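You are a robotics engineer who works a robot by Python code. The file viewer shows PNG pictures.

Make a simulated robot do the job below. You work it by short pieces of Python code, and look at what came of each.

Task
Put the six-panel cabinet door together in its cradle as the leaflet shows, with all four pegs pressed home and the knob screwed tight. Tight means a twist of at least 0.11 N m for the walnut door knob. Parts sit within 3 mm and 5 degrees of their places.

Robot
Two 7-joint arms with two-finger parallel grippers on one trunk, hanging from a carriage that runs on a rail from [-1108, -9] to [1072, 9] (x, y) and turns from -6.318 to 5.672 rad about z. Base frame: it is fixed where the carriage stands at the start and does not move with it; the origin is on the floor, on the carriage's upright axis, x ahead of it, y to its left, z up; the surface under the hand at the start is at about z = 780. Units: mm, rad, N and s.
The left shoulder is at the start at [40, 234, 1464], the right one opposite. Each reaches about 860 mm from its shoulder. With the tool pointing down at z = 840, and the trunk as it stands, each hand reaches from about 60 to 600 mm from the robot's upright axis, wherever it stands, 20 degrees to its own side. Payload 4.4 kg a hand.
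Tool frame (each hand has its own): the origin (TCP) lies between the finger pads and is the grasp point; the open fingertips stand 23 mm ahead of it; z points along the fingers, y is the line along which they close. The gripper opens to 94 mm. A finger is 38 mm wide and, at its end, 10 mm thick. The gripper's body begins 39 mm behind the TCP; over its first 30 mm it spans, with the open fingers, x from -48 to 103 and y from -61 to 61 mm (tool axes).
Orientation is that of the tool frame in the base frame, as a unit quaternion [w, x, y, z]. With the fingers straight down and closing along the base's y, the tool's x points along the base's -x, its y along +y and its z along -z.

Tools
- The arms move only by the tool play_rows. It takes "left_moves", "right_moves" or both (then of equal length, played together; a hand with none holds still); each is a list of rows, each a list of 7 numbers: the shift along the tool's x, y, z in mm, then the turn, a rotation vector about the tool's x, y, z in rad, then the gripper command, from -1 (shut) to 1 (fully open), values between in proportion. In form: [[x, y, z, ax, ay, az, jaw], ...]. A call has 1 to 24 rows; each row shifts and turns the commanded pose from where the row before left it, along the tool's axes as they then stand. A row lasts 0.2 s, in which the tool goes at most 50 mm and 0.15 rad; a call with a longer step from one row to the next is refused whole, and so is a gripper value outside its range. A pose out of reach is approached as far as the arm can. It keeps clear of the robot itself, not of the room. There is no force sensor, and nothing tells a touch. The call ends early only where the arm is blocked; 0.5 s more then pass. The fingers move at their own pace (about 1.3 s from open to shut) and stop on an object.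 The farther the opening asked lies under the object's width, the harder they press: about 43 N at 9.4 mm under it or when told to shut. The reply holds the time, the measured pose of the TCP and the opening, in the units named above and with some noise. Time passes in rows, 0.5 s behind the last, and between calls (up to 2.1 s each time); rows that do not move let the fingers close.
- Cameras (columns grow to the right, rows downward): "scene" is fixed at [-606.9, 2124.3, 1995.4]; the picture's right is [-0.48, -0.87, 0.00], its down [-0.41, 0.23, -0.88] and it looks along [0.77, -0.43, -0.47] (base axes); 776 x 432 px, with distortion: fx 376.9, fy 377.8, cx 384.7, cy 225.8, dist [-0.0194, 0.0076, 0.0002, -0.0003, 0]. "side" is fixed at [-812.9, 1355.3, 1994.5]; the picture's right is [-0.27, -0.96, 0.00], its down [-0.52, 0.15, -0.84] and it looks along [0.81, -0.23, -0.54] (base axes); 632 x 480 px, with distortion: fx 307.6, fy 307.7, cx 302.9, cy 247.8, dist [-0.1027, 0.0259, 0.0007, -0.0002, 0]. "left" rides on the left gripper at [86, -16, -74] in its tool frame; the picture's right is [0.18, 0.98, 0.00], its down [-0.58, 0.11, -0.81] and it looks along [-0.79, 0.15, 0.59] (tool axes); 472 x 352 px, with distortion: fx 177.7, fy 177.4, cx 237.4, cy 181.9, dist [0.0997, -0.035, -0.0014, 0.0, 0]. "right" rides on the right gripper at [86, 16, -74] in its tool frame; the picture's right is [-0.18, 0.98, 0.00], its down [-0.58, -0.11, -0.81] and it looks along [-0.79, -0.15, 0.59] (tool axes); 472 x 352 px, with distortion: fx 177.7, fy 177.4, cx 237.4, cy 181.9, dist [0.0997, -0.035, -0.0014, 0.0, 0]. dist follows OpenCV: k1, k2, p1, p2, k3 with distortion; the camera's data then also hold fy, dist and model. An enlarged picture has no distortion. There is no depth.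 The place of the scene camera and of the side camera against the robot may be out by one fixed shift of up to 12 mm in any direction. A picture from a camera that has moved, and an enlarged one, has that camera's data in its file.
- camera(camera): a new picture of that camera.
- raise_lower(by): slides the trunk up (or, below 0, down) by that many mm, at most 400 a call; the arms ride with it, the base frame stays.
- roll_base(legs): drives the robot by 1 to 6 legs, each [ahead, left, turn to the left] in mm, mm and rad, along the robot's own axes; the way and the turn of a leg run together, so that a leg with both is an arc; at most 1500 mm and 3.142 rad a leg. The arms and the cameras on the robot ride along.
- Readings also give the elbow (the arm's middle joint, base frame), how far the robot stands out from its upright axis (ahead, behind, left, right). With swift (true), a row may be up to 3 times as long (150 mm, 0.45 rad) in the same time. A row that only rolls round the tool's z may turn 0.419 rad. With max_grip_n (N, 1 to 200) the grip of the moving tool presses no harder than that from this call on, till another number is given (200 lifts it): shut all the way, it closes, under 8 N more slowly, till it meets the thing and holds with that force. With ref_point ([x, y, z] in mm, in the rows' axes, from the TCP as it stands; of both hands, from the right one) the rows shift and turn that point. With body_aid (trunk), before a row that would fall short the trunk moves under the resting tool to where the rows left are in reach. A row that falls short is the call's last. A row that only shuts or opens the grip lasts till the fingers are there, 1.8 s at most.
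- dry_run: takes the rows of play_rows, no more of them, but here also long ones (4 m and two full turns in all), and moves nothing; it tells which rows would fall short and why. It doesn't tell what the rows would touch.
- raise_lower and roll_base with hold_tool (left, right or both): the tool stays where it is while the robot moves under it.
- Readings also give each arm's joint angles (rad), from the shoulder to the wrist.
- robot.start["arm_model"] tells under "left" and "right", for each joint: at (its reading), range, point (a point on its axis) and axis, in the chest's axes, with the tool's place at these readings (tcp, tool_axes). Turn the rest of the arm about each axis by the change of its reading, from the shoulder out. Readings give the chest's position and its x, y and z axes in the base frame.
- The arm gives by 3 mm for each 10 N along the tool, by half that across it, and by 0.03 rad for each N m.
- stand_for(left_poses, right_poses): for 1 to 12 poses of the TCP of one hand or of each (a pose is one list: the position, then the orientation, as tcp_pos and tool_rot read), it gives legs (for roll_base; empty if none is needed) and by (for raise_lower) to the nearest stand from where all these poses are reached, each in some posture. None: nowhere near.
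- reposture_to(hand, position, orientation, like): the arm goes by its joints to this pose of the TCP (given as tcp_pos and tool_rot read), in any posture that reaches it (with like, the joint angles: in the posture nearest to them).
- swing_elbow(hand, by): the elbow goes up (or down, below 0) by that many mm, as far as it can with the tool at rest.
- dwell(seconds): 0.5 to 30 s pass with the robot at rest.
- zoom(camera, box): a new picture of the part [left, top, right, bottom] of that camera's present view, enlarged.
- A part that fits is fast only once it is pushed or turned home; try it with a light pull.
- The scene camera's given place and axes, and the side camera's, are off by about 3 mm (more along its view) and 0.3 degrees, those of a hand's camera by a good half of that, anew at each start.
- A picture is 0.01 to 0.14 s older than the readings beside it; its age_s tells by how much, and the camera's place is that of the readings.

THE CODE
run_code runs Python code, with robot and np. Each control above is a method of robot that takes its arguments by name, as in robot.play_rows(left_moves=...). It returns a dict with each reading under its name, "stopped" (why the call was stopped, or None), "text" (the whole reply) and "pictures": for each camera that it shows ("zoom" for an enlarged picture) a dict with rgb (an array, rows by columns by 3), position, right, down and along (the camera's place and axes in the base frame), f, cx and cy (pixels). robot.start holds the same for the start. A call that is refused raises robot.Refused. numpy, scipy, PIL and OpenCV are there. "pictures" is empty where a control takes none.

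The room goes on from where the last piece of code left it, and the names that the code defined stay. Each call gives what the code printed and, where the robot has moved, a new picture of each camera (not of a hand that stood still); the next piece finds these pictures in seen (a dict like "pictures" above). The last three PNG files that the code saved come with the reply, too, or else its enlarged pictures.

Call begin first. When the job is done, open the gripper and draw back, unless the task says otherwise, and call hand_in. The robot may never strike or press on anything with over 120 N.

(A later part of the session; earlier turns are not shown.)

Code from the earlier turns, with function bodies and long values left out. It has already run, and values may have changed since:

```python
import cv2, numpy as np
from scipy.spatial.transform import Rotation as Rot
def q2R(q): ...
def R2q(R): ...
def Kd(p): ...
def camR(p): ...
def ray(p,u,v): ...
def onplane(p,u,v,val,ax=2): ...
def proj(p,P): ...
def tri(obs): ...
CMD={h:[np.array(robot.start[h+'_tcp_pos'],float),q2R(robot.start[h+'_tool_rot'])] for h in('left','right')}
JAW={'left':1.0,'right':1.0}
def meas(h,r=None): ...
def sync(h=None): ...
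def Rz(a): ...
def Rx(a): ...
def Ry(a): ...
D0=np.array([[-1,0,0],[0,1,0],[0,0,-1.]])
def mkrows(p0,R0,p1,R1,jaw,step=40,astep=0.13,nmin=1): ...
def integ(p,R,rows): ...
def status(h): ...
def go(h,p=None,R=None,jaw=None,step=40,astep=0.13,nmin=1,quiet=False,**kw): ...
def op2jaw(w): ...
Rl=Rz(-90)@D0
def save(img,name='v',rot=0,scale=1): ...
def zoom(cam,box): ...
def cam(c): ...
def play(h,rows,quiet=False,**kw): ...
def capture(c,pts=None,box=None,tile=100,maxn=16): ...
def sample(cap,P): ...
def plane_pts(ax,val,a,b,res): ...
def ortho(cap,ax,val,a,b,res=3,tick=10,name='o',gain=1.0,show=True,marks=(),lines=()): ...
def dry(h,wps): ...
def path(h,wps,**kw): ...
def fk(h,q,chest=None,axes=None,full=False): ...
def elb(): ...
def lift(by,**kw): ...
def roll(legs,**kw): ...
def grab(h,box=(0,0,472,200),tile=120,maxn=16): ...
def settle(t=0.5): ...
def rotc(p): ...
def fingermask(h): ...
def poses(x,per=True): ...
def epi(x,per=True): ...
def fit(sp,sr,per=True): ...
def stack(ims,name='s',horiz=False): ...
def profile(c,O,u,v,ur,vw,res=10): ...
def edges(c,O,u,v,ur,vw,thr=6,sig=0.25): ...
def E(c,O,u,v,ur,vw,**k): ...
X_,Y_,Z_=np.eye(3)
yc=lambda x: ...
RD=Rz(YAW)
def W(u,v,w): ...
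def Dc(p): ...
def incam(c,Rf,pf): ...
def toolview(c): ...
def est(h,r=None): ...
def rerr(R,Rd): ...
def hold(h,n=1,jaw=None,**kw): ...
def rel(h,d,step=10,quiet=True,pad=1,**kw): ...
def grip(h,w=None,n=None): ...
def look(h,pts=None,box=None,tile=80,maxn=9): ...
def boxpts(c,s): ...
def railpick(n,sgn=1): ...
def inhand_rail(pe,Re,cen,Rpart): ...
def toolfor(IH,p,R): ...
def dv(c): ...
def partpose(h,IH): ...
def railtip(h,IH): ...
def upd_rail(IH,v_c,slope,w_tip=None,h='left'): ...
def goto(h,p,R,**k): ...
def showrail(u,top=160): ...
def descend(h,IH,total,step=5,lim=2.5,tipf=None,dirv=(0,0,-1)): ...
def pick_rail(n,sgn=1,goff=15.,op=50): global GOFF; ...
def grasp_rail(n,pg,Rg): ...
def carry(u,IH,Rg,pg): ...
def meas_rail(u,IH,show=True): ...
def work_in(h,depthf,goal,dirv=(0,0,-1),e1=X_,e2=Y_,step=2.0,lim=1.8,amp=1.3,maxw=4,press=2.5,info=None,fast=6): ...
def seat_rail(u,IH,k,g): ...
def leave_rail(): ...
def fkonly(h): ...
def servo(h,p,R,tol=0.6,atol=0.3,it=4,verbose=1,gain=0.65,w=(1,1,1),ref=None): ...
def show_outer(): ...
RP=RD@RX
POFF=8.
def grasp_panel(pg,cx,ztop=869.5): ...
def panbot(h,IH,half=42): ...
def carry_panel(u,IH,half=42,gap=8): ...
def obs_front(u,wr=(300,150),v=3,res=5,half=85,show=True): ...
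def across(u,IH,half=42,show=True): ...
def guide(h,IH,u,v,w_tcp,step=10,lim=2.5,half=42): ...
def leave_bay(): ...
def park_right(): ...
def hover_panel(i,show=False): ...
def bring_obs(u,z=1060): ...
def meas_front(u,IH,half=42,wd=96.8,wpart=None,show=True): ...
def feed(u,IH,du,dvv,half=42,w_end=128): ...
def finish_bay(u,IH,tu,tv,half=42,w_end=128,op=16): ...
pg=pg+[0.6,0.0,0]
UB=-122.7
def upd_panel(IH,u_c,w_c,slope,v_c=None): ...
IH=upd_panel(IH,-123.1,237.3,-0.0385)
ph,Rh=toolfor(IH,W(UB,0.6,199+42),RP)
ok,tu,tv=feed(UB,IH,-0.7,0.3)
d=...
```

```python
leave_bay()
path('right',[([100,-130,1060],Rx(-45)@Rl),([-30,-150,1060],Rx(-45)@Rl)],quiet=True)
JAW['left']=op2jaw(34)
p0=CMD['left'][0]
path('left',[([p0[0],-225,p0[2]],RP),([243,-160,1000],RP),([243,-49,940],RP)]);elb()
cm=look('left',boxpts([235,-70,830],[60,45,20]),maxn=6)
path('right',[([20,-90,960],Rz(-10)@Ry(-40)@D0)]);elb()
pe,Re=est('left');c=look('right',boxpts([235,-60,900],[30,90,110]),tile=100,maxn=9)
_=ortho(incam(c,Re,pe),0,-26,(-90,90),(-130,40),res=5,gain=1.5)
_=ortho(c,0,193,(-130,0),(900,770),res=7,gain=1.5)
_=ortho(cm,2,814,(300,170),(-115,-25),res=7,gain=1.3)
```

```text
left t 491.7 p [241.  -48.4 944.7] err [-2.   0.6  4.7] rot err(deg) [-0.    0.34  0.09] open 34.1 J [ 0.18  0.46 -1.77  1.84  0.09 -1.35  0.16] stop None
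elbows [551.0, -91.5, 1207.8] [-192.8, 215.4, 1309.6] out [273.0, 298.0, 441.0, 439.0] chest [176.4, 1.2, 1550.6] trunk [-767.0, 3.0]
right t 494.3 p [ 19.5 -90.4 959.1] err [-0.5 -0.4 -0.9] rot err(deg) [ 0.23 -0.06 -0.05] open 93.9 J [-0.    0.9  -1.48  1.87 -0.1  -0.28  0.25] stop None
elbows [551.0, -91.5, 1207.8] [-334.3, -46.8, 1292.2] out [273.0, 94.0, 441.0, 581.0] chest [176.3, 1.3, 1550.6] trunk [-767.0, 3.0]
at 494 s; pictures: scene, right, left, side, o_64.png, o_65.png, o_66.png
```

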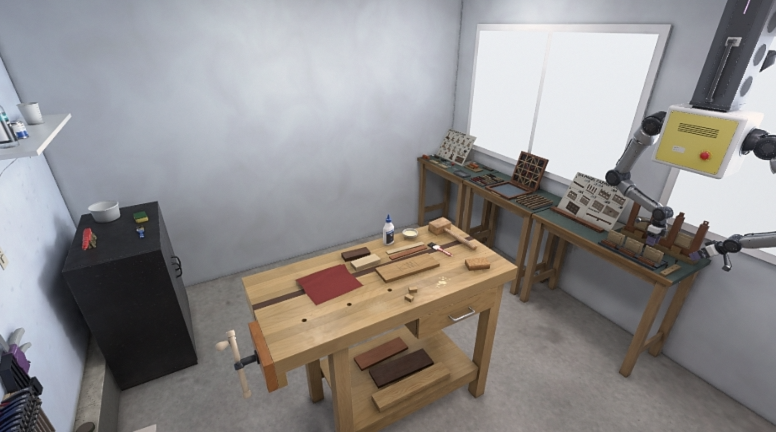

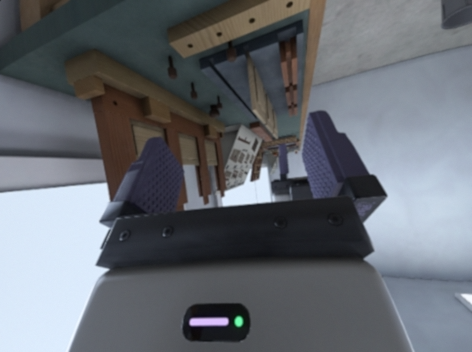

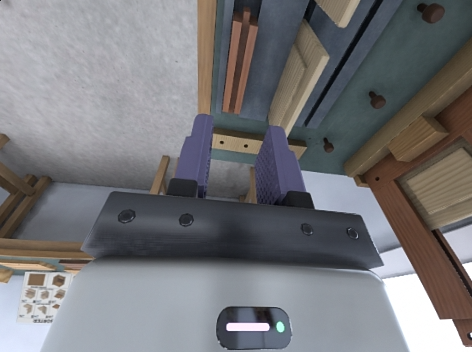

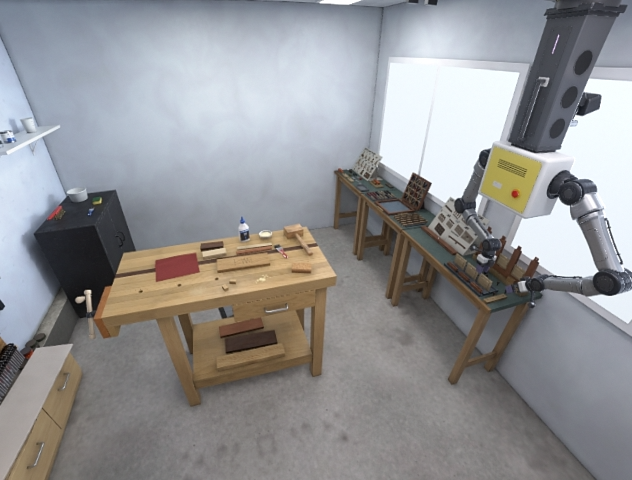

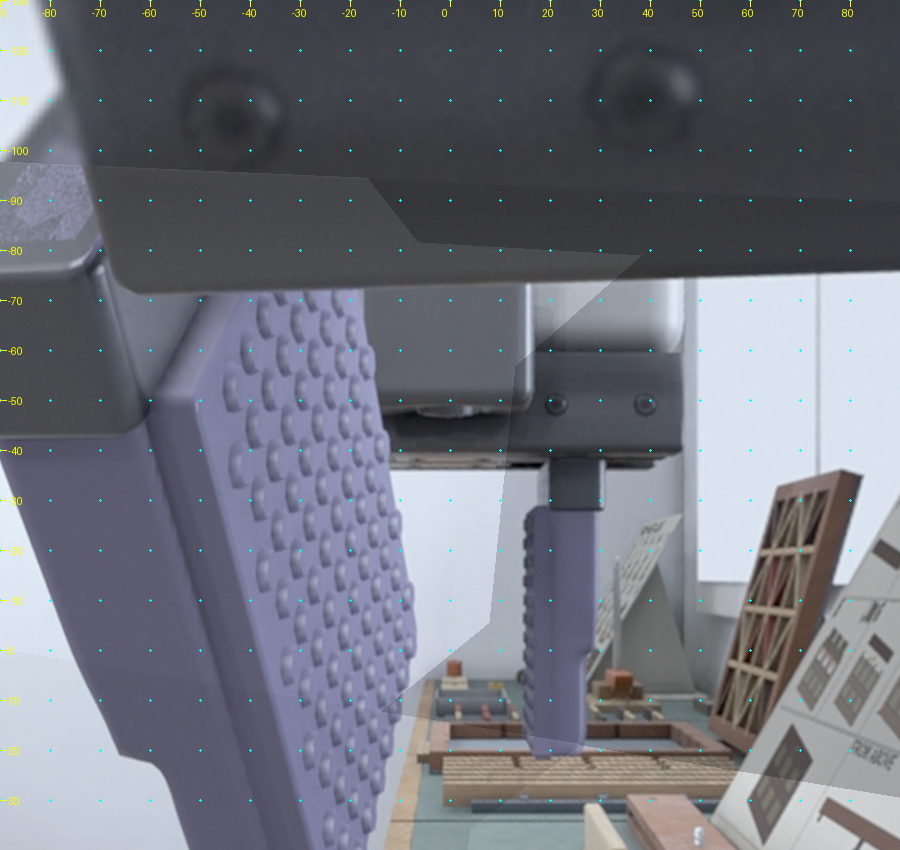

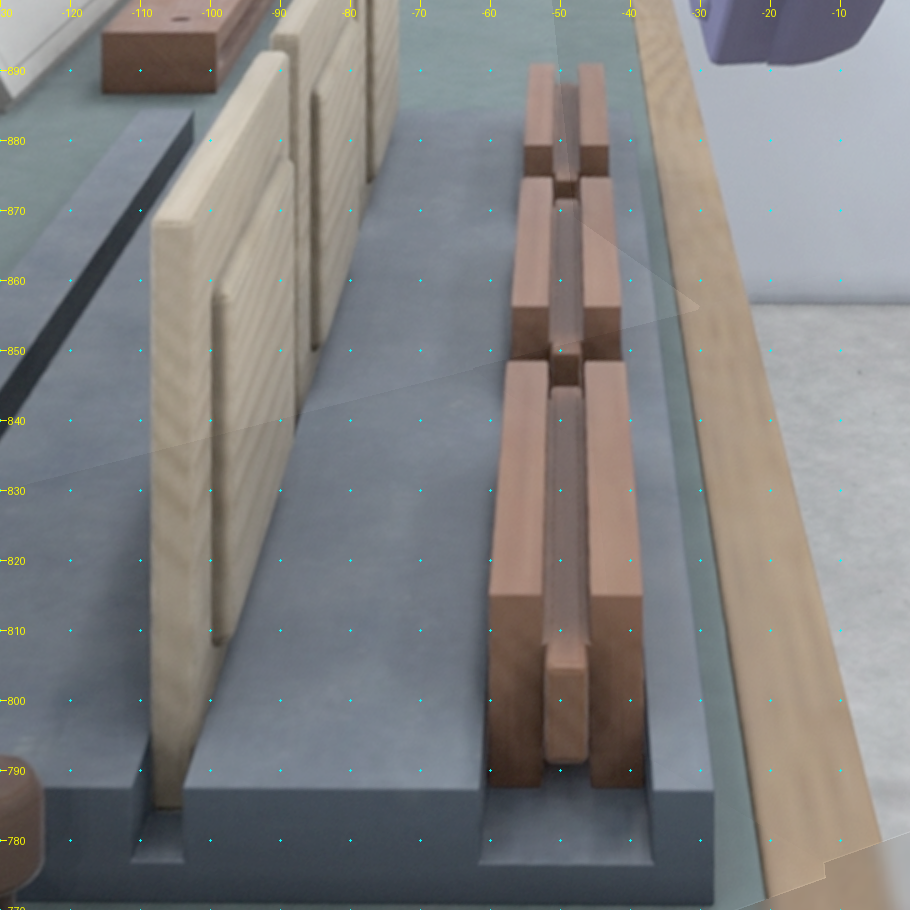

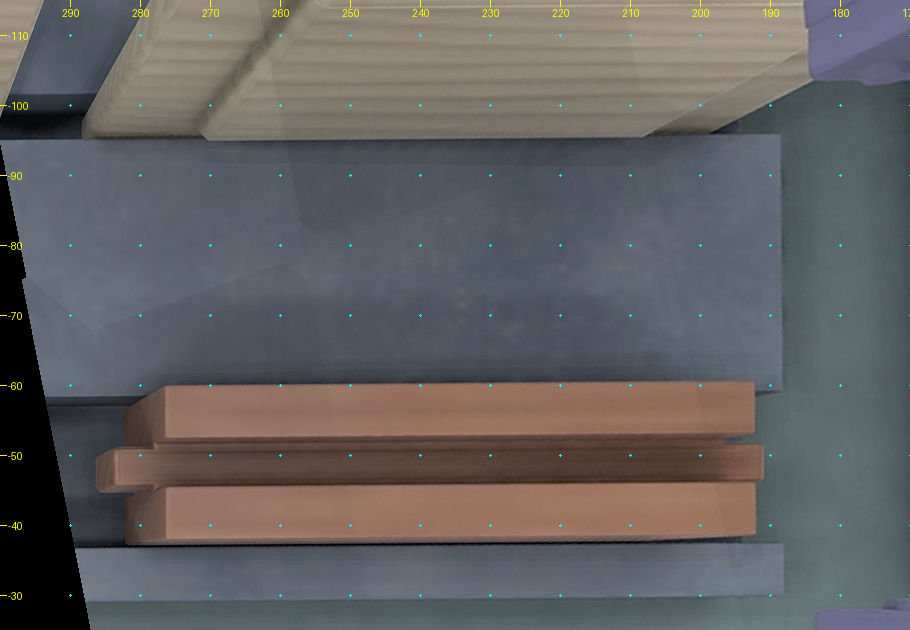

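```python
MUN=[(235.0,-49.2),(347.7,-48.3),(460.4,-47.3)]
def grasp_muntin(x,y,ztop=815.):
    pg=np.array([x+POFF,y,ztop-10+23]);JAW['left']=op2jaw(34)
    goto('left',pg+[0,0,50],RP,step=25);servo('left',pg+[0,0,50],RP,it=2,tol=0.8)
    rel('left',[0,0,-30],step=10);servo('left',pg+[0,0,20],RP,it=2,tol=0.8)
    rel('left',[0,0,-19],step=6);servo('left',pg,RP,it=2,tol=0.7)
    grip('left');pe,Re=est('left')
    t=Re.T@(np.array([x,pe[1],ztop-14])-pe);t[1]=0;a=Rot.from_matrix(Re.T@RP).as_rotvec()
    p1=cam('left');rel('left',[0,0,15],step=3);rel('left',[0,0,35],step=12);rel('left',[0,0,70],step=30);p2=cam('left');save(np.hstack([p1['rgb'],p2['rgb']]))
    return t,Rot.from_rotvec([0,a[1],0]).as_matrix()
path('right',[([-30,-150,1060],Rx(-45)@Rl)],quiet=True)
IH=grasp_muntin(234.7,-49.2);print(IH[0])
def meas_mun(u,IH,show=True):
    wb=panbot('left',IH,14)[0][2]
    d,_=obs_front(u,(wb+45,155),v=11,show=show,res=7,half=85)
    print('rails',E(d,[0,11,163],X_,Z_,(u-48,u-37),3,thr=8),'|',E(d,[0,11,163],X_,Z_,(u+37,u+48),3,thr=8))
    print('rails outer',E(d,[0,11,163],X_,Z_,(u-85,u-75),3,thr=12),'|',E(d,[0,11,163],X_,Z_,(u+75,u+85),3,thr=12))
    print('muntin',E(d,[0,11,wb+3.5],X_,Z_,(u-48,u-37),1.5,thr=8),'|',E(d,[0,11,wb+3.5],X_,Z_,(u+37,u+48),1.5,thr=8))
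    print('top/bottom',E(d,[u-36,11,0],Z_,X_,(wb-6,wb+34),3,thr=15),'|',E(d,[u+36,11,0],Z_,X_,(wb-6,wb+34),3,thr=15),'est',panbot('left',IH,14))
    return d
if carry_panel(UB,IH,half=14) and bring_obs(UB,1045):
    d=meas_mun(UB,IH);dl=across(UB,IH,14)
```

```text
left servo it 1 at [242.75 -48.92 877.21] err [ 0.05  0.28 -0.79] ref err [ 0.05  0.28 -0.79] rot [-0.07 -0.05  0.07] open 34.1
left servo it 2 at [242.6  -49.6  848.09] err [-0.1  -0.4   0.09] ref err [-0.1  -0.4   0.09] rot [-0.06 -0.07  0.13] open 34.1
left servo it 2 at [242.45 -48.94 828.62] err [-0.25  0.26  0.62] ref err [-0.25  0.26  0.62] rot [-0.04 -0.14  0.1 ] open 34.1
left opening 20.9
[-7.91  0.   27.6 ]
left servo it 2 at [ 199.66 -314.   1095.04] err [0.16 1.07 0.92] ref err [0.16 1.07 0.92] rot [-0.07 -0.    0.11] open 20.9
left t 511.2 p [ 200.2 -314.  1093.3] err [0.01 1.28 1.74] rot err(deg) [-0.    0.02  0.09] open 20.9 J [ 0.62  0.37 -1.42  1.91  0.67 -1.63 -0.13] stop None
elbows [517.9, -249.8, 1260.1] [-184.4, 217.0, 1311.1] out [364.0, 302.0, 405.0, 434.0] chest [176.4, 1.4, 1550.5] trunk [-767.0, 3.0]
rails -164.54(228) | -85.14(-97) -83.19(-157) -81.18(169) -78.97(-118)
rails outer -202.40(-233) | -41.01(218)
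muntin -169.49(-19) -164.25(-197) | -80.11(226) -78.50(14)
top/bottom 200.15(-195) 201.80(84) 202.74(-46) 230.72(208) | 200.28(-140) 201.83(33) 202.80(-40) 230.81(243) est (array([-122.6 ,    0.79,  202.94]), array([-0.08, -0.  ,  0.11]))
part 0.09(-25) 1.90(56) 6.89(86) 7.39(-33) | rail -10.10(63) -9.57(-67) -5.40(132) -4.14(-108) -0.26(27) 1.61(24) 2.46(-44) 3.94(95) 4.79(-69) 11.66(15) 12.36(-43) 14.49(-35)
at 513 s; pictures: scene, right, left, side, v_67.png, o_68.png, s_69.png
```

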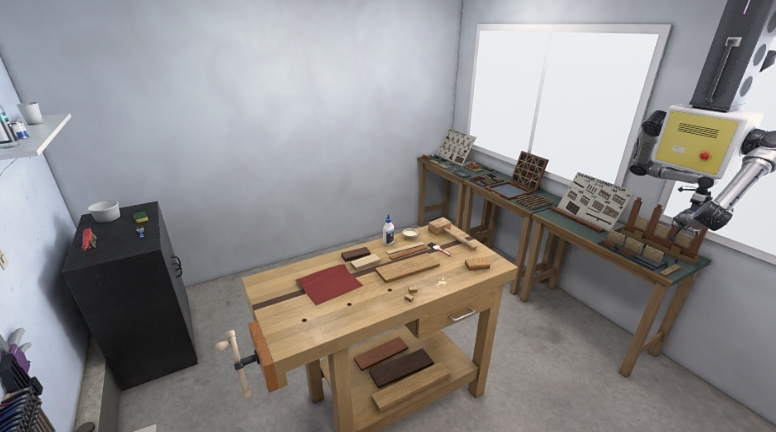

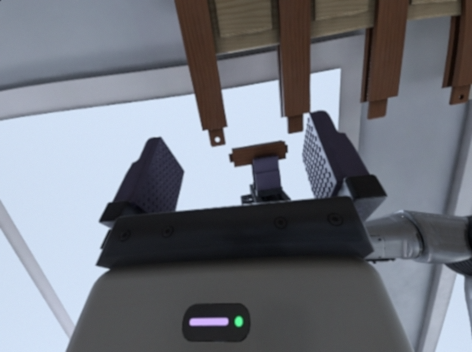

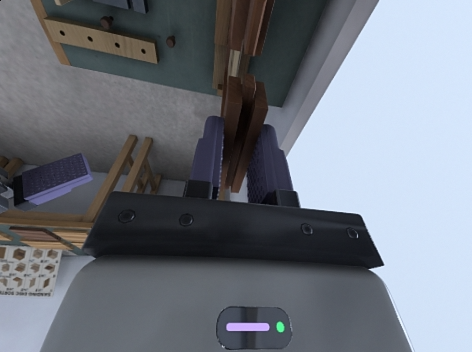

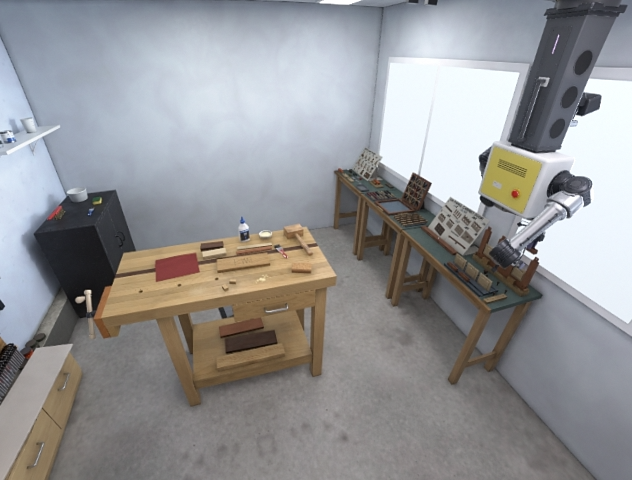

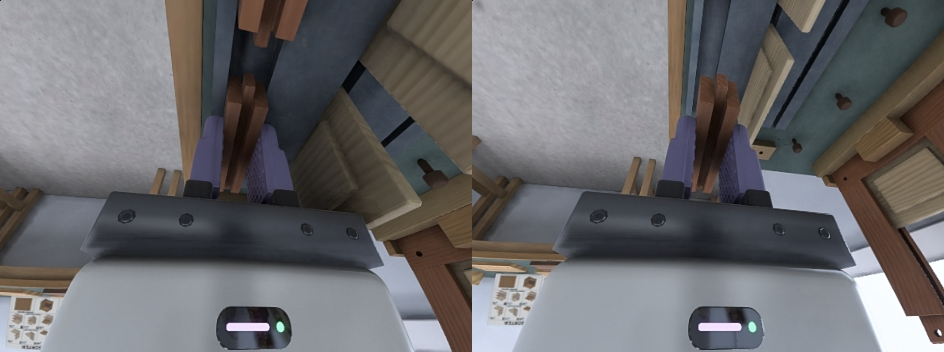

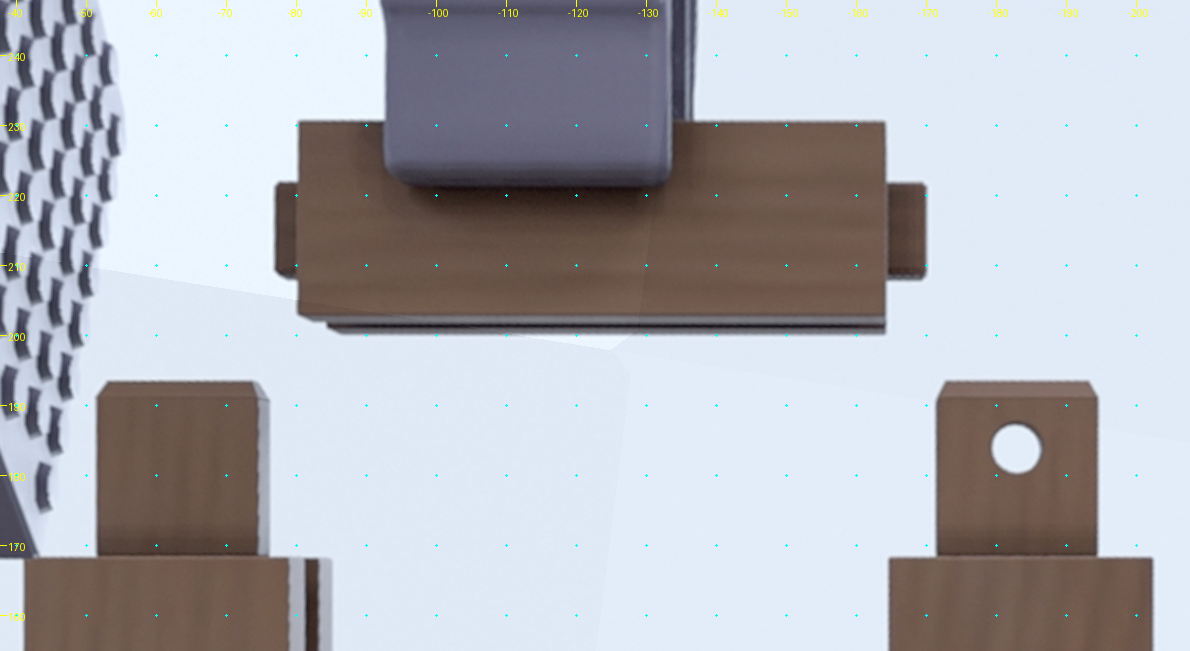

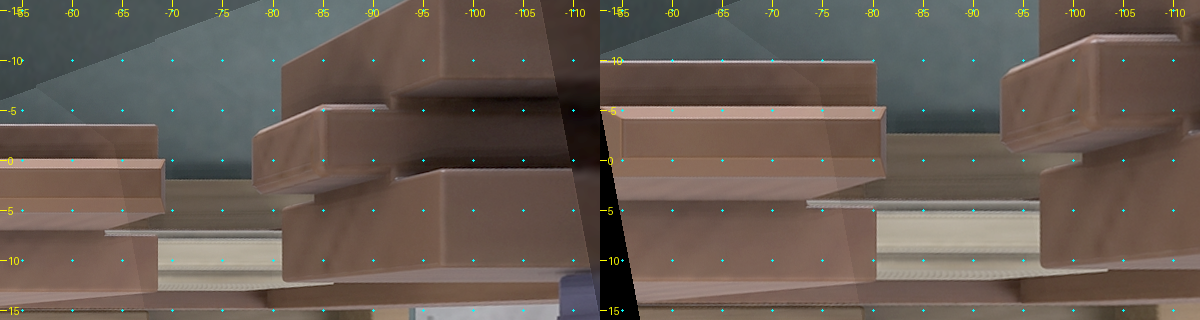

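```python
def lower_to(IH,half,tu,tv,w,step=5):
    b0=CMD['left'][0][2]-est('left')[0][2]
    while True:
        pb=panbot('left',IH,half)[0]
        if pb[2]<w+0.8: return True
        corr=np.clip(0.4*(np.array([tu,tv])-pb[:2]),-0.5,0.5);rel('left',[corr[0],corr[1],-min(step,pb[2]-w)],step=2.5)
        lag=b0-(CMD['left'][0][2]-est('left')[0][2]);print('  lag %.1f'%lag,panbot('left',IH,half)[0]-[tu,tv,0])
        if lag>2.5: print('BLOCKED');return False
p0=panbot('left',IH,14)[0];tu,tv=p0[0]+0.45,p0[1]-0.2
if lower_to(IH,14,tu,tv,171): d=meas_mun(UB,IH)
```

```text
lag -0.3 [ -0.51   0.58 197.66]
  lag 1.0 [ -0.83  -0.66 193.92]
  lag 0.8 [ -0.17   1.04 188.72]
  lag 0.3 [  1.32   0.1  183.21]
  lag 0.0 [ -0.53  -0.68 177.97]
  lag -0.6 [  0.56  -0.07 172.36]
  lag -0.4 [  0.43   0.07 171.15]
rails -165.00(229) | -85.44(-40) -83.82(-141) -81.81(128) -79.64(-77)
rails outer -202.83(-230) | -41.73(222)
muntin -163.32(-217) | -79.15(225) -76.77(-197) -75.28(-48)
top/bottom 171.29(-229) 199.56(230) | 168.76(52) 171.43(-228) 199.74(245) est (array([-121.73,    0.66,  171.15]), array([-0.07, -0.01,  0.13]))
at 519 s; pictures: scene, left, side, o_70.png
```

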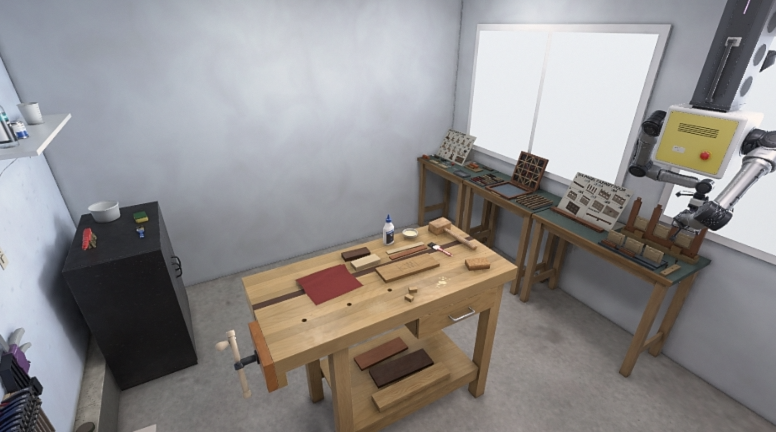

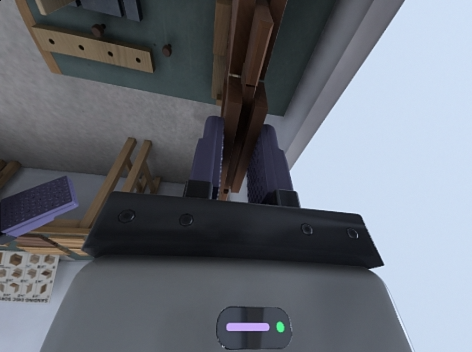

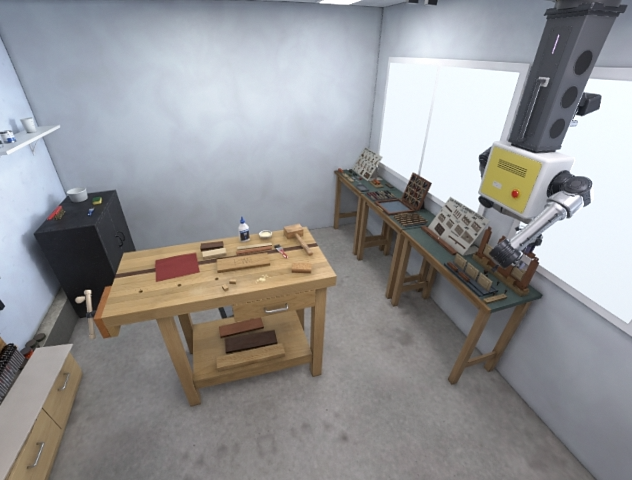

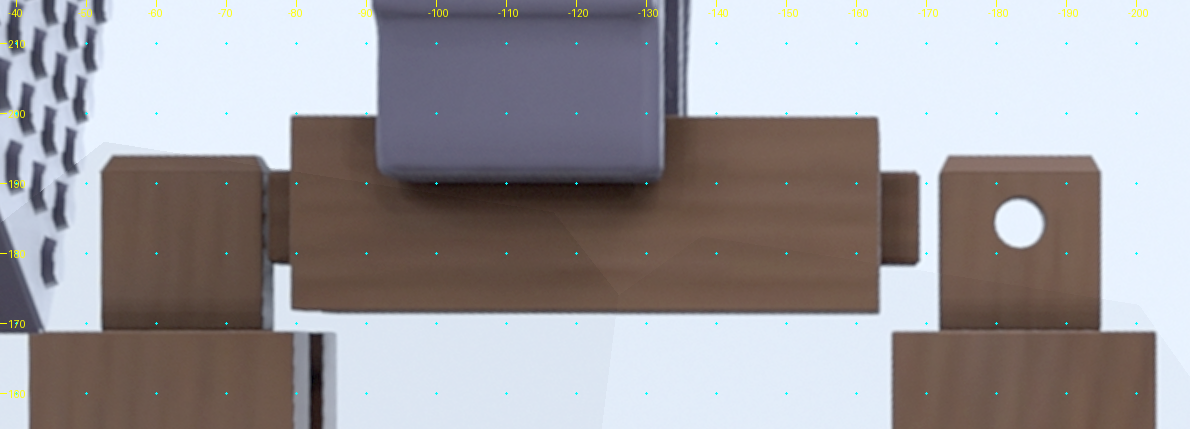

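```python
def strongest(es,lo,hi):
    es=[e for e in es if lo<e[0]<hi];return max(es,key=lambda e:abs(e[1]))[0] if es else np.nan
def mun_du(u,IH):
    wb=panbot('left',IH,14)[0][2];d,_=obs_front(u,(wb+32,155),v=11,show=False,res=2,half=85)
    es=edges(d,[0,11,162],X_,Z_,(u-90,u+90),3,thr=8);a=strongest(es,u-83,u-78);b=strongest(es,u+78,u+83)
    es=edges(d,[0,11,wb+25],X_,Z_,(u-50,u+50),1.2,thr=8);l=strongest(es,u-45,u-39);r_=strongest(es,u+39,u+45)
    du=(a+b)/2-(l+r_)/2;print('   outer',a,b,'muntin',l,r_,'du %.2f'%du);assert abs(r_-l-84.15)<0.8 and abs(b-a-161)<1.5;return du
def enter_mun(u,IH,tv):
    for i in range(4):
        du=mun_du(u,IH)
        if abs(du)<0.4: break
        rel('left',[np.clip(du,-1.5,1.5)*0.9,np.clip(0.4*(tv-panbot('left',IH,14)[0][1]),-.4,.4),-0.3])
    tu=panbot('left',IH,14)[0][0]+du
    ok=descend('left',IH,18,step=2,lim=2.6,tipf=lambda h,I:panbot(h,I,14));return ok,tu
ok,tu=enter_mun(UB,IH,tv)
d,_=obs_front(UB,(215,140),v=11,res=6)
```

```text
outer -202.82 -41.71 muntin -163.31 -79.2 du -1.01
   outer -202.79 -41.69 muntin -164.3 -80.08 du -0.05
  2.0 lag -0.26 [-123.6     0.39  169.39] [-0.03  0.07  0.09]
  4.0 lag -0.79 [-123.2     0.65  166.86] [-0.07  0.03  0.11]
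  6.0 lag -0.90 [-123.63    0.77  164.75] [-0.07  0.01  0.14]
  8.0 lag -1.35 [-123.32    0.8   162.3 ] [-0.04  0.01  0.09]
  10.0 lag -0.77 [-123.21   -0.18  160.86] [-0.02 -0.07  0.12]
  12.0 lag -0.39 [-123.74   -0.21  159.26] [-0.09  0.04  0.14]
  14.0 lag -0.52 [-122.94    0.32  157.14] [-0.06  0.03  0.12]
  16.0 lag -0.30 [-124.02   -0.13  155.35] [-0.07  0.03  0.11]
  18.0 lag -0.56 [-123.88   -0.31  153.09] [-0.08  0.04  0.13]
at 525 s; pictures: scene, left, side, o_71.png
```

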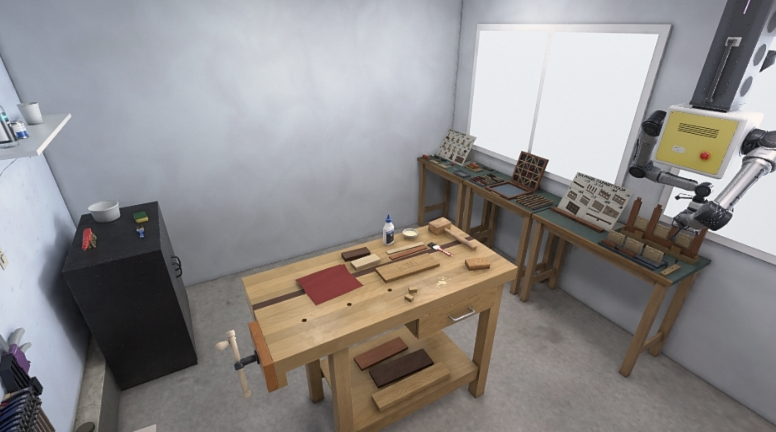

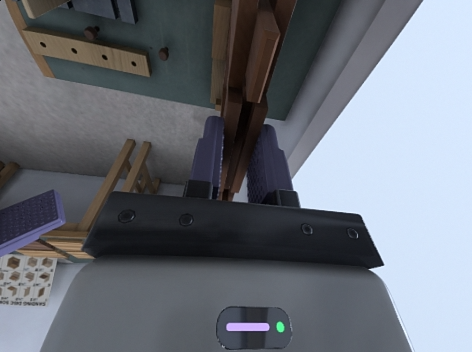

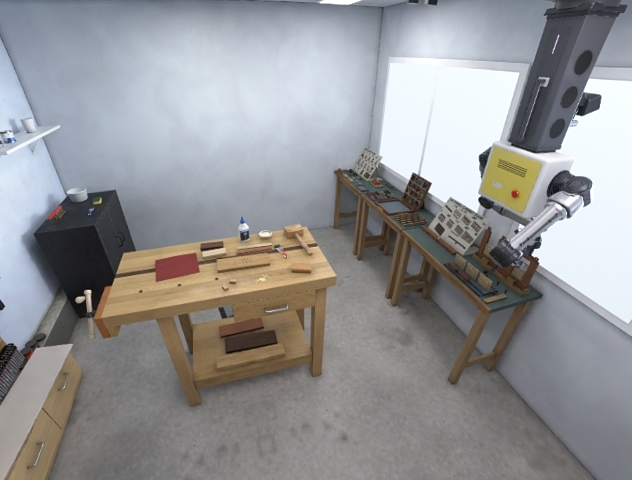

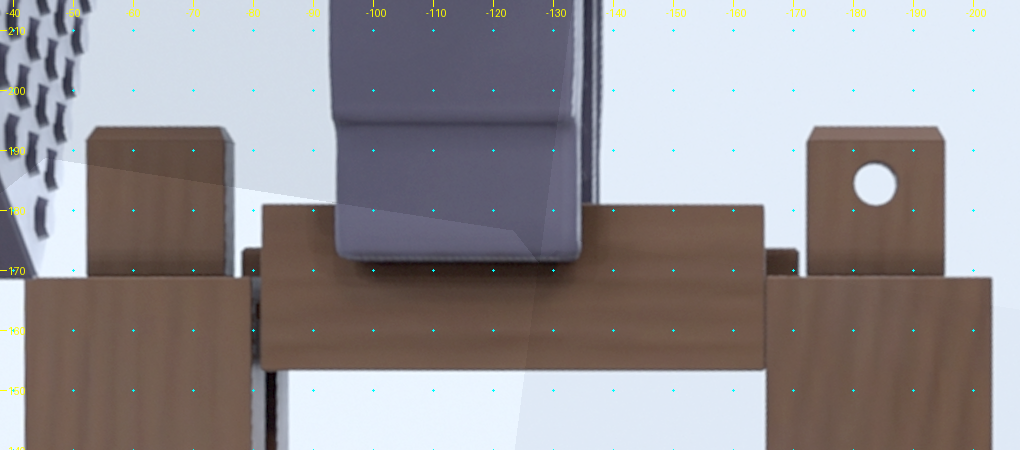

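```python
finish_bay(UB,IH,tu+0.3,0.4,half=14,w_end=127,op=32)
```

```text
lag -0.6 [-123.07    1.1   142.46] tcp w 184.1
  lag 0.3 [-124.      0.78  133.35] tcp w 175.0
  lag -0.1 [-123.4     0.8   122.95] tcp w 164.6
  lag 0.6 [-123.21    0.32  113.69] tcp w 155.3
  lag 1.2 [-122.02    0.16  104.28] tcp w 145.9
  lag 1.2 [-122.14   -0.14   94.29] tcp w 135.9
  lag 1.0 [-122.81    0.52   85.23] tcp w 126.8
left opening 32.1
8.84(-32) 9.60(56) 10.65(25) 62.06(-45) 69.38(53) 97.96(95) 99.12(-135) 99.98(151) 101.02(-40) 112.34(225) 163.16(-27) 164.23(25) 172.15(-188) 175.25(-69)
at 534 s; pictures: scene, right, left, side, o_72.png
```

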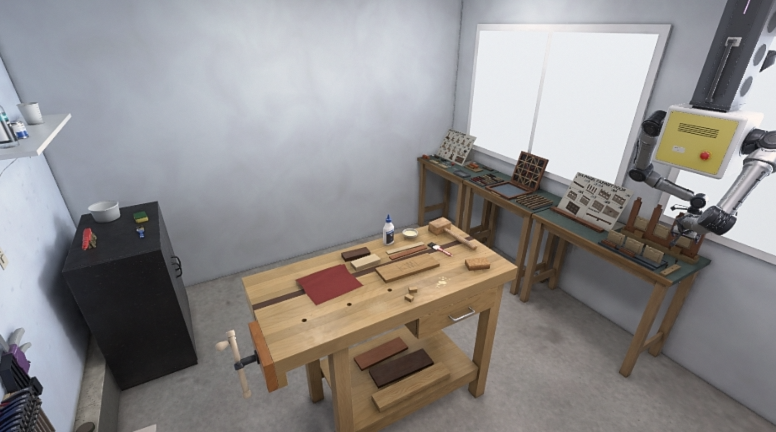

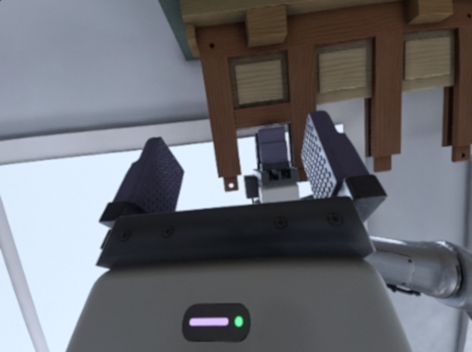

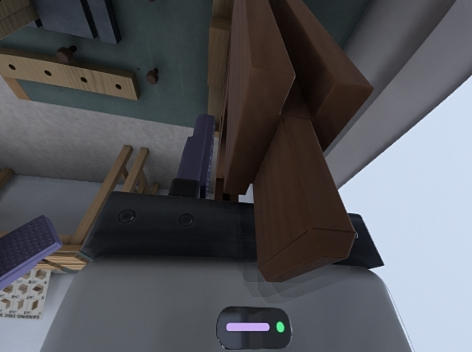

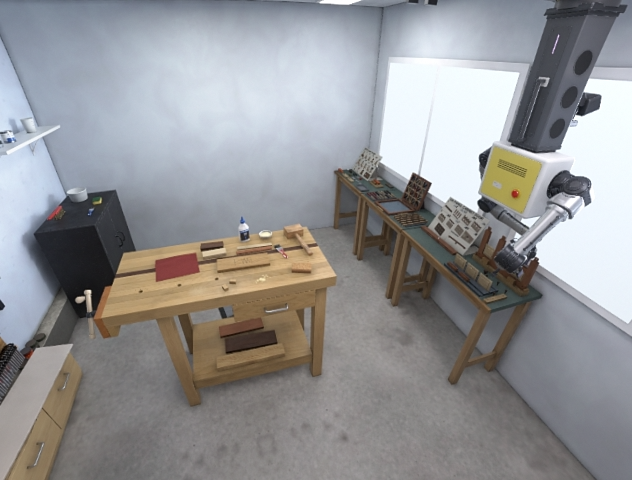

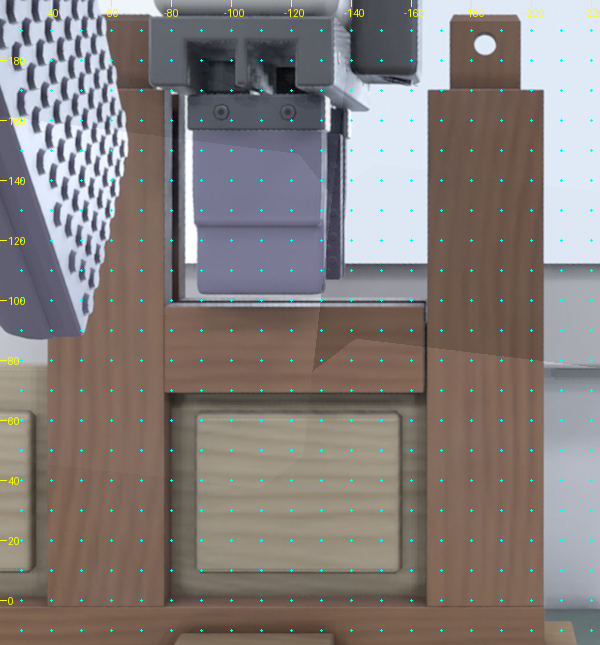

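```python
def to_muntin(i):
    x,y=MUN[i];p0=CMD['left'][0];JAW['left']=op2jaw(34)
    ok=path('left',[([p0[0],-225,p0[2]],RP),([x+POFF,-160,1000],RP),([x+POFF,y,940],RP)],quiet=True)
    c=look('left',boxpts([x,y,815],[55,15,0]),maxn=4)
    ex=edges(c,[0,y+7,815],X_,Y_,(x-48,x+48),2,thr=10);a=strongest(ex,x-45.5,x-39);b=strongest(ex,x+39,x+45)
    ey=edges(c,[x,0,815],Y_,X_,(y-15,y+15),10,thr=10);print('x',a,b,'y',[e for e in ey],'expect',x,y);return ok
leave_bay();rel('left',[0,90,0],step=30)
path('right',[([100,-130,1060],Rx(-45)@Rl),([-30,-150,1060],Rx(-45)@Rl)],quiet=True)
r=roll([[0,120,0]])
to_muntin(1)
IH=grasp_muntin(347.5,-48.3);print(IH[0])
UB=0.
if carry_panel(UB,IH,half=14) and bring_obs(UB,1045):
    d=meas_mun(UB,IH);dl=across(UB,IH,14)
```

```text
None [299.2, 1.9, -1.559]
elbows [651.7, -211.5, 1240.5] [-53.5, 224.8, 1310.5] out [291.0, 306.0, 408.0, 421.0] chest [299.9, 2.3, 1549.0] trunk [-766.0, 4.0]
x 304.07 387.96 y [(np.float64(-60.73), -12), (np.float64(-59.87), 82), (np.float64(-52.46), -71), (np.float64(-51.48), 12), (np.float64(-50.7), -15), (np.float64(-46.66), -12), (np.float64(-45.46), 93), (np.float64(-37.34), -79), (np.float64(-36.67), 67)] expect 347.7 -48.3
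left servo it 2 at [354.71 -47.85 878.36] err [-0.79  0.45  0.36] ref err [-0.79  0.45  0.36] rot [-0.09 -0.17  0.25] open 34.0
left servo it 0 at [355.52 -48.22 847.6 ] err [ 0.02  0.08 -0.4 ] ref err [ 0.02  0.08 -0.4 ] rot [-0.15 -0.22  0.18] open 34.0
left servo it 1 at [355.5  -47.93 828.7 ] err [0.   0.37 0.7 ] ref err [0.   0.37 0.7 ] rot [-0.21 -0.24  0.18] open 34.0
left opening 20.9
[-8.27  0.   27.67]
left servo it 1 at [ 322.06 -314.22 1094.8 ] err [-0.44 -0.19  0.6 ] ref err [-0.44 -0.19  0.6 ] rot [-0.21  0.01  0.2 ] open 20.9
left t 555.3 p [ 323.5 -314.6 1093.4] err [ 0.93  0.17 -0.13] rot err(deg) [-0.23  0.01  0.2 ] open 20.9 J [ 0.62  0.36 -1.41  1.91  0.66 -1.65 -0.14] stop None
elbows [640.7, -247.0, 1256.3] [-52.1, 223.2, 1312.4] out [365.0, 306.0, 402.0, 421.0] chest [300.4, 2.3, 1549.0] trunk [-766.0, 4.0]
rails -41.61(214) | 37.41(100) 39.41(-168) 41.43(173) 43.65(-133)
rails outer -79.45(-212) | 81.59(77)
muntin -43.21(-195) | 40.73(111)
top/bottom 200.11(-200) 201.55(81) 202.39(-47) 230.28(214) | 200.48(-84) 201.72(29) 202.60(-57) 230.45(146) est (array([ -0.32,  -0.49, 202.8 ]), array([-0.21, -0.01,  0.22]))
part 0.72(55) 5.60(98) 6.07(-31) 6.59(112) | rail -11.52(89) -10.99(-62) -6.92(126) -5.68(-101) -1.82(23) 0.05(21) 0.79(-40) 2.61(108) 3.31(-68) 10.73(-38) 12.99(27)
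at 558 s; pictures: scene, right, left, side, v_73.png, o_74.png, s_75.png
```

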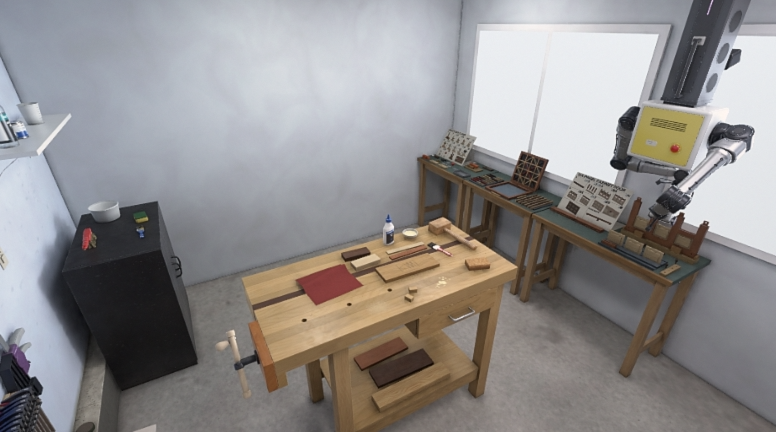

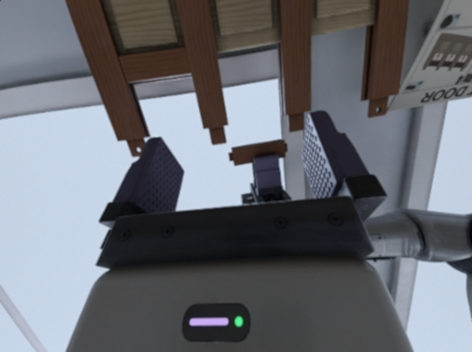

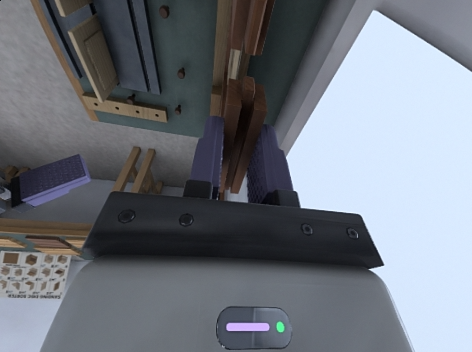

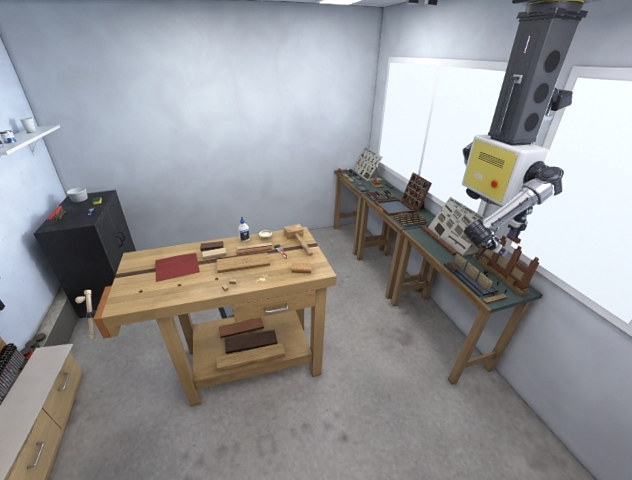

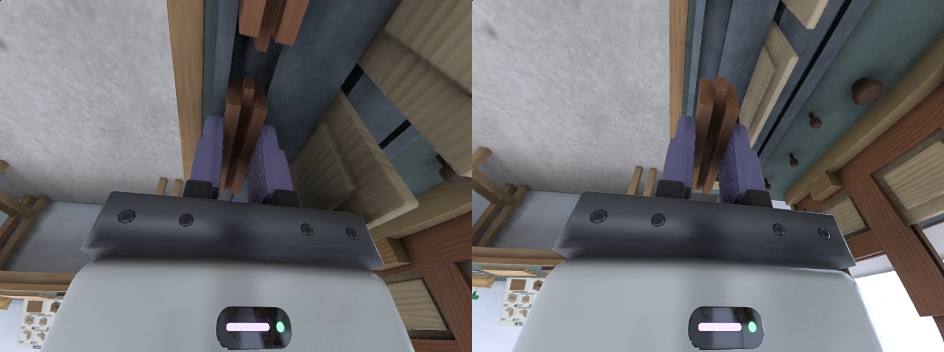

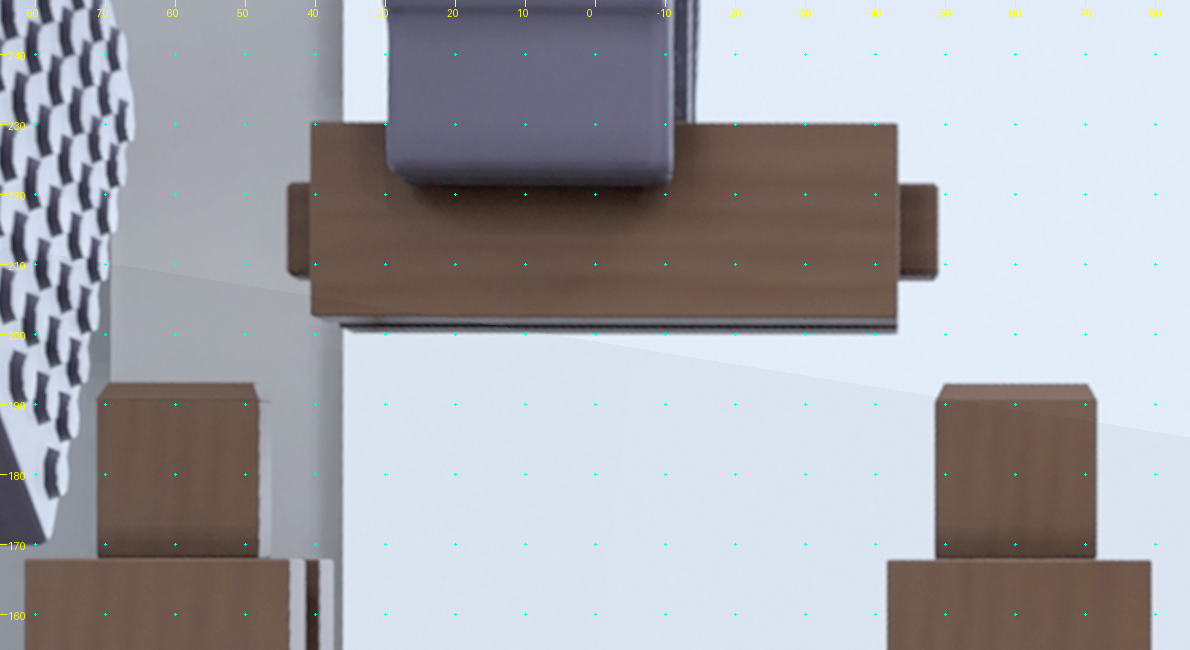

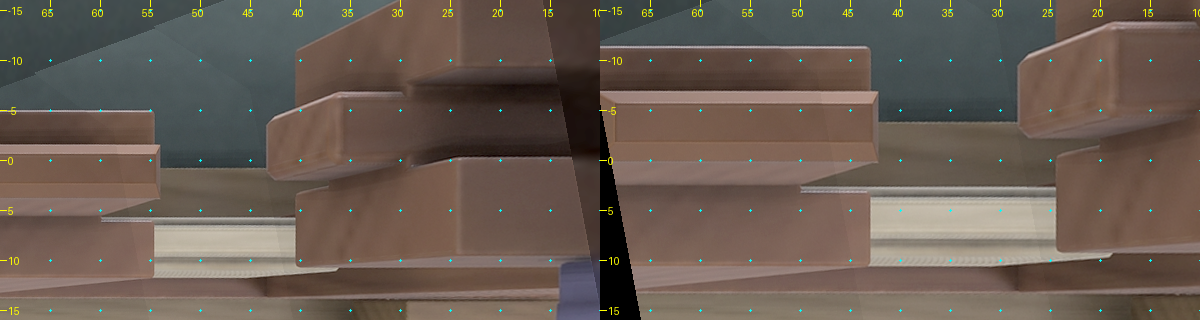

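```python
p0=panbot('left',IH,14)[0];tu,tv=p0[0]+2.3,p0[1]-0.1
rel('left',[2.1,0,-2])
if lower_to(IH,14,tu,tv,171.5):
    ok,tu=enter_mun(UB,IH,tv)
    d,_=obs_front(UB,(215,140),v=11,res=4)
    if ok: finish_bay(UB,IH,tu,tv,half=14,w_end=127,op=32)
```

```text
lag -0.5 [ -0.48  -0.39 195.53]
  lag -0.4 [  0.05  -0.63 190.56]
  lag -1.1 [  0.04   0.52 184.9 ]
  lag -0.9 [ -0.39   0.98 180.15]
  lag -0.5 [ -0.14  -0.03 175.55]
  lag -0.3 [ -0.7    0.18 171.69]
   outer -79.72 81.23 muntin -41.1 42.67 du -0.03
  2.0 lag -0.32 [  1.25  -0.22 169.37] [-0.12  0.06  0.2 ]
  4.0 lag -0.36 [  0.66  -0.58 167.34] [-0.13  0.05  0.19]
  6.0 lag -1.22 [  1.36  -0.98 164.47] [-0.17  0.01  0.2 ]
  8.0 lag -1.41 [  2.21  -1.12 162.28] [-0.19 -0.05  0.27]
  10.0 lag -0.92 [  0.92   0.28 160.79] [-0.2   0.09  0.21]
  12.0 lag 0.84 [  0.97  -0.31 160.59] [-0.22  0.38  0.18]
  14.0 lag 2.62 [  0.41  -0.84 160.44] [-0.25  0.93  0.09]
at 568 s; pictures: scene, left, side, o_76.png
```

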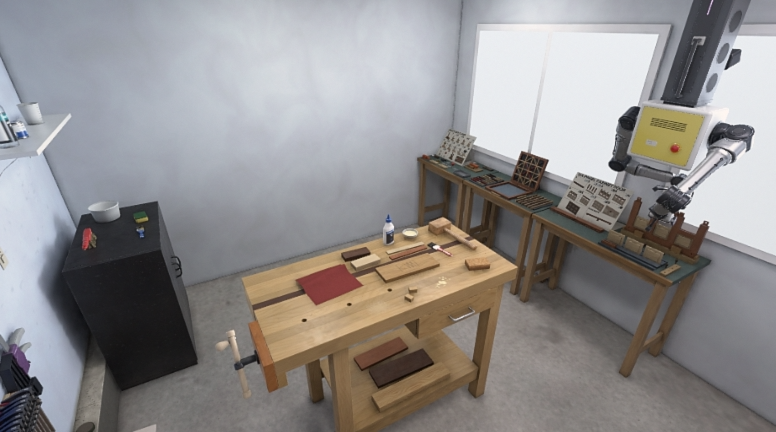

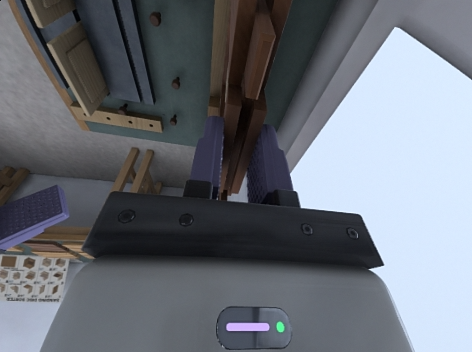

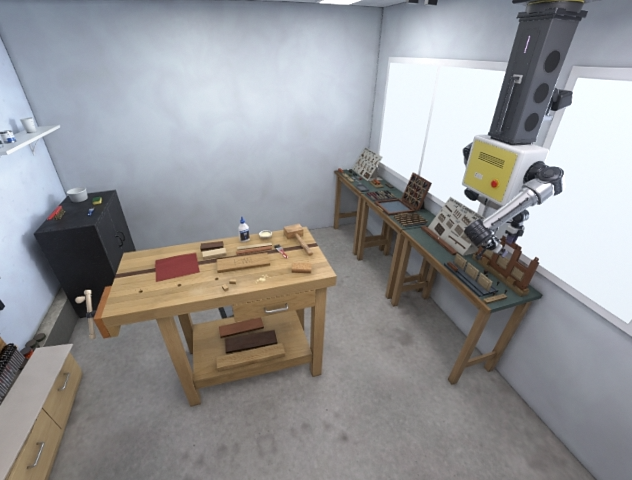

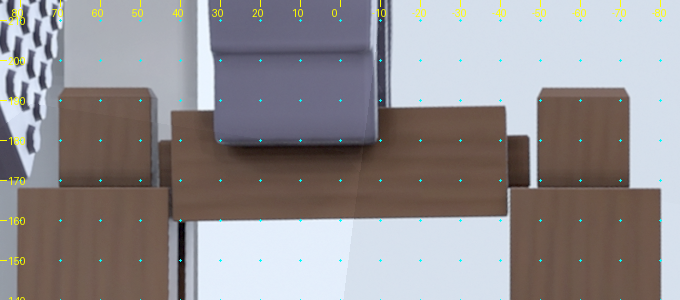

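```python
rel('left',[0,0,4.0]);go('left',R=Rz(-0.2)@CMD['left'][1],quiet=True);rel('left',[0,1.0,0]);print(panbot('left',IH,14))
ok=descend('left',IH,10,step=2,lim=2.2,tipf=lambda h,I:panbot(h,I,14))
d,_=obs_front(UB,(215,140),v=11,res=4)
```

```text
(array([  1.66,   1.17, 160.73]), array([-0.13,  0.06, -0.31]))
  2.0 lag 0.62 [  0.17   1.38 159.35] [-0.19  0.1  -0.34]
  4.0 lag 0.78 [  0.9    0.28 157.52] [-0.15  0.14 -0.31]
  6.0 lag 0.53 [  1.25   1.66 155.28] [-0.17  0.2  -0.29]
  8.0 lag 0.62 [  0.49   2.14 153.36] [-0.15  0.2  -0.35]
  10.0 lag 0.47 [  1.28   1.69 151.2 ] [-0.13  0.11 -0.29]
at 572 s; pictures: scene, left, side, o_77.png
```

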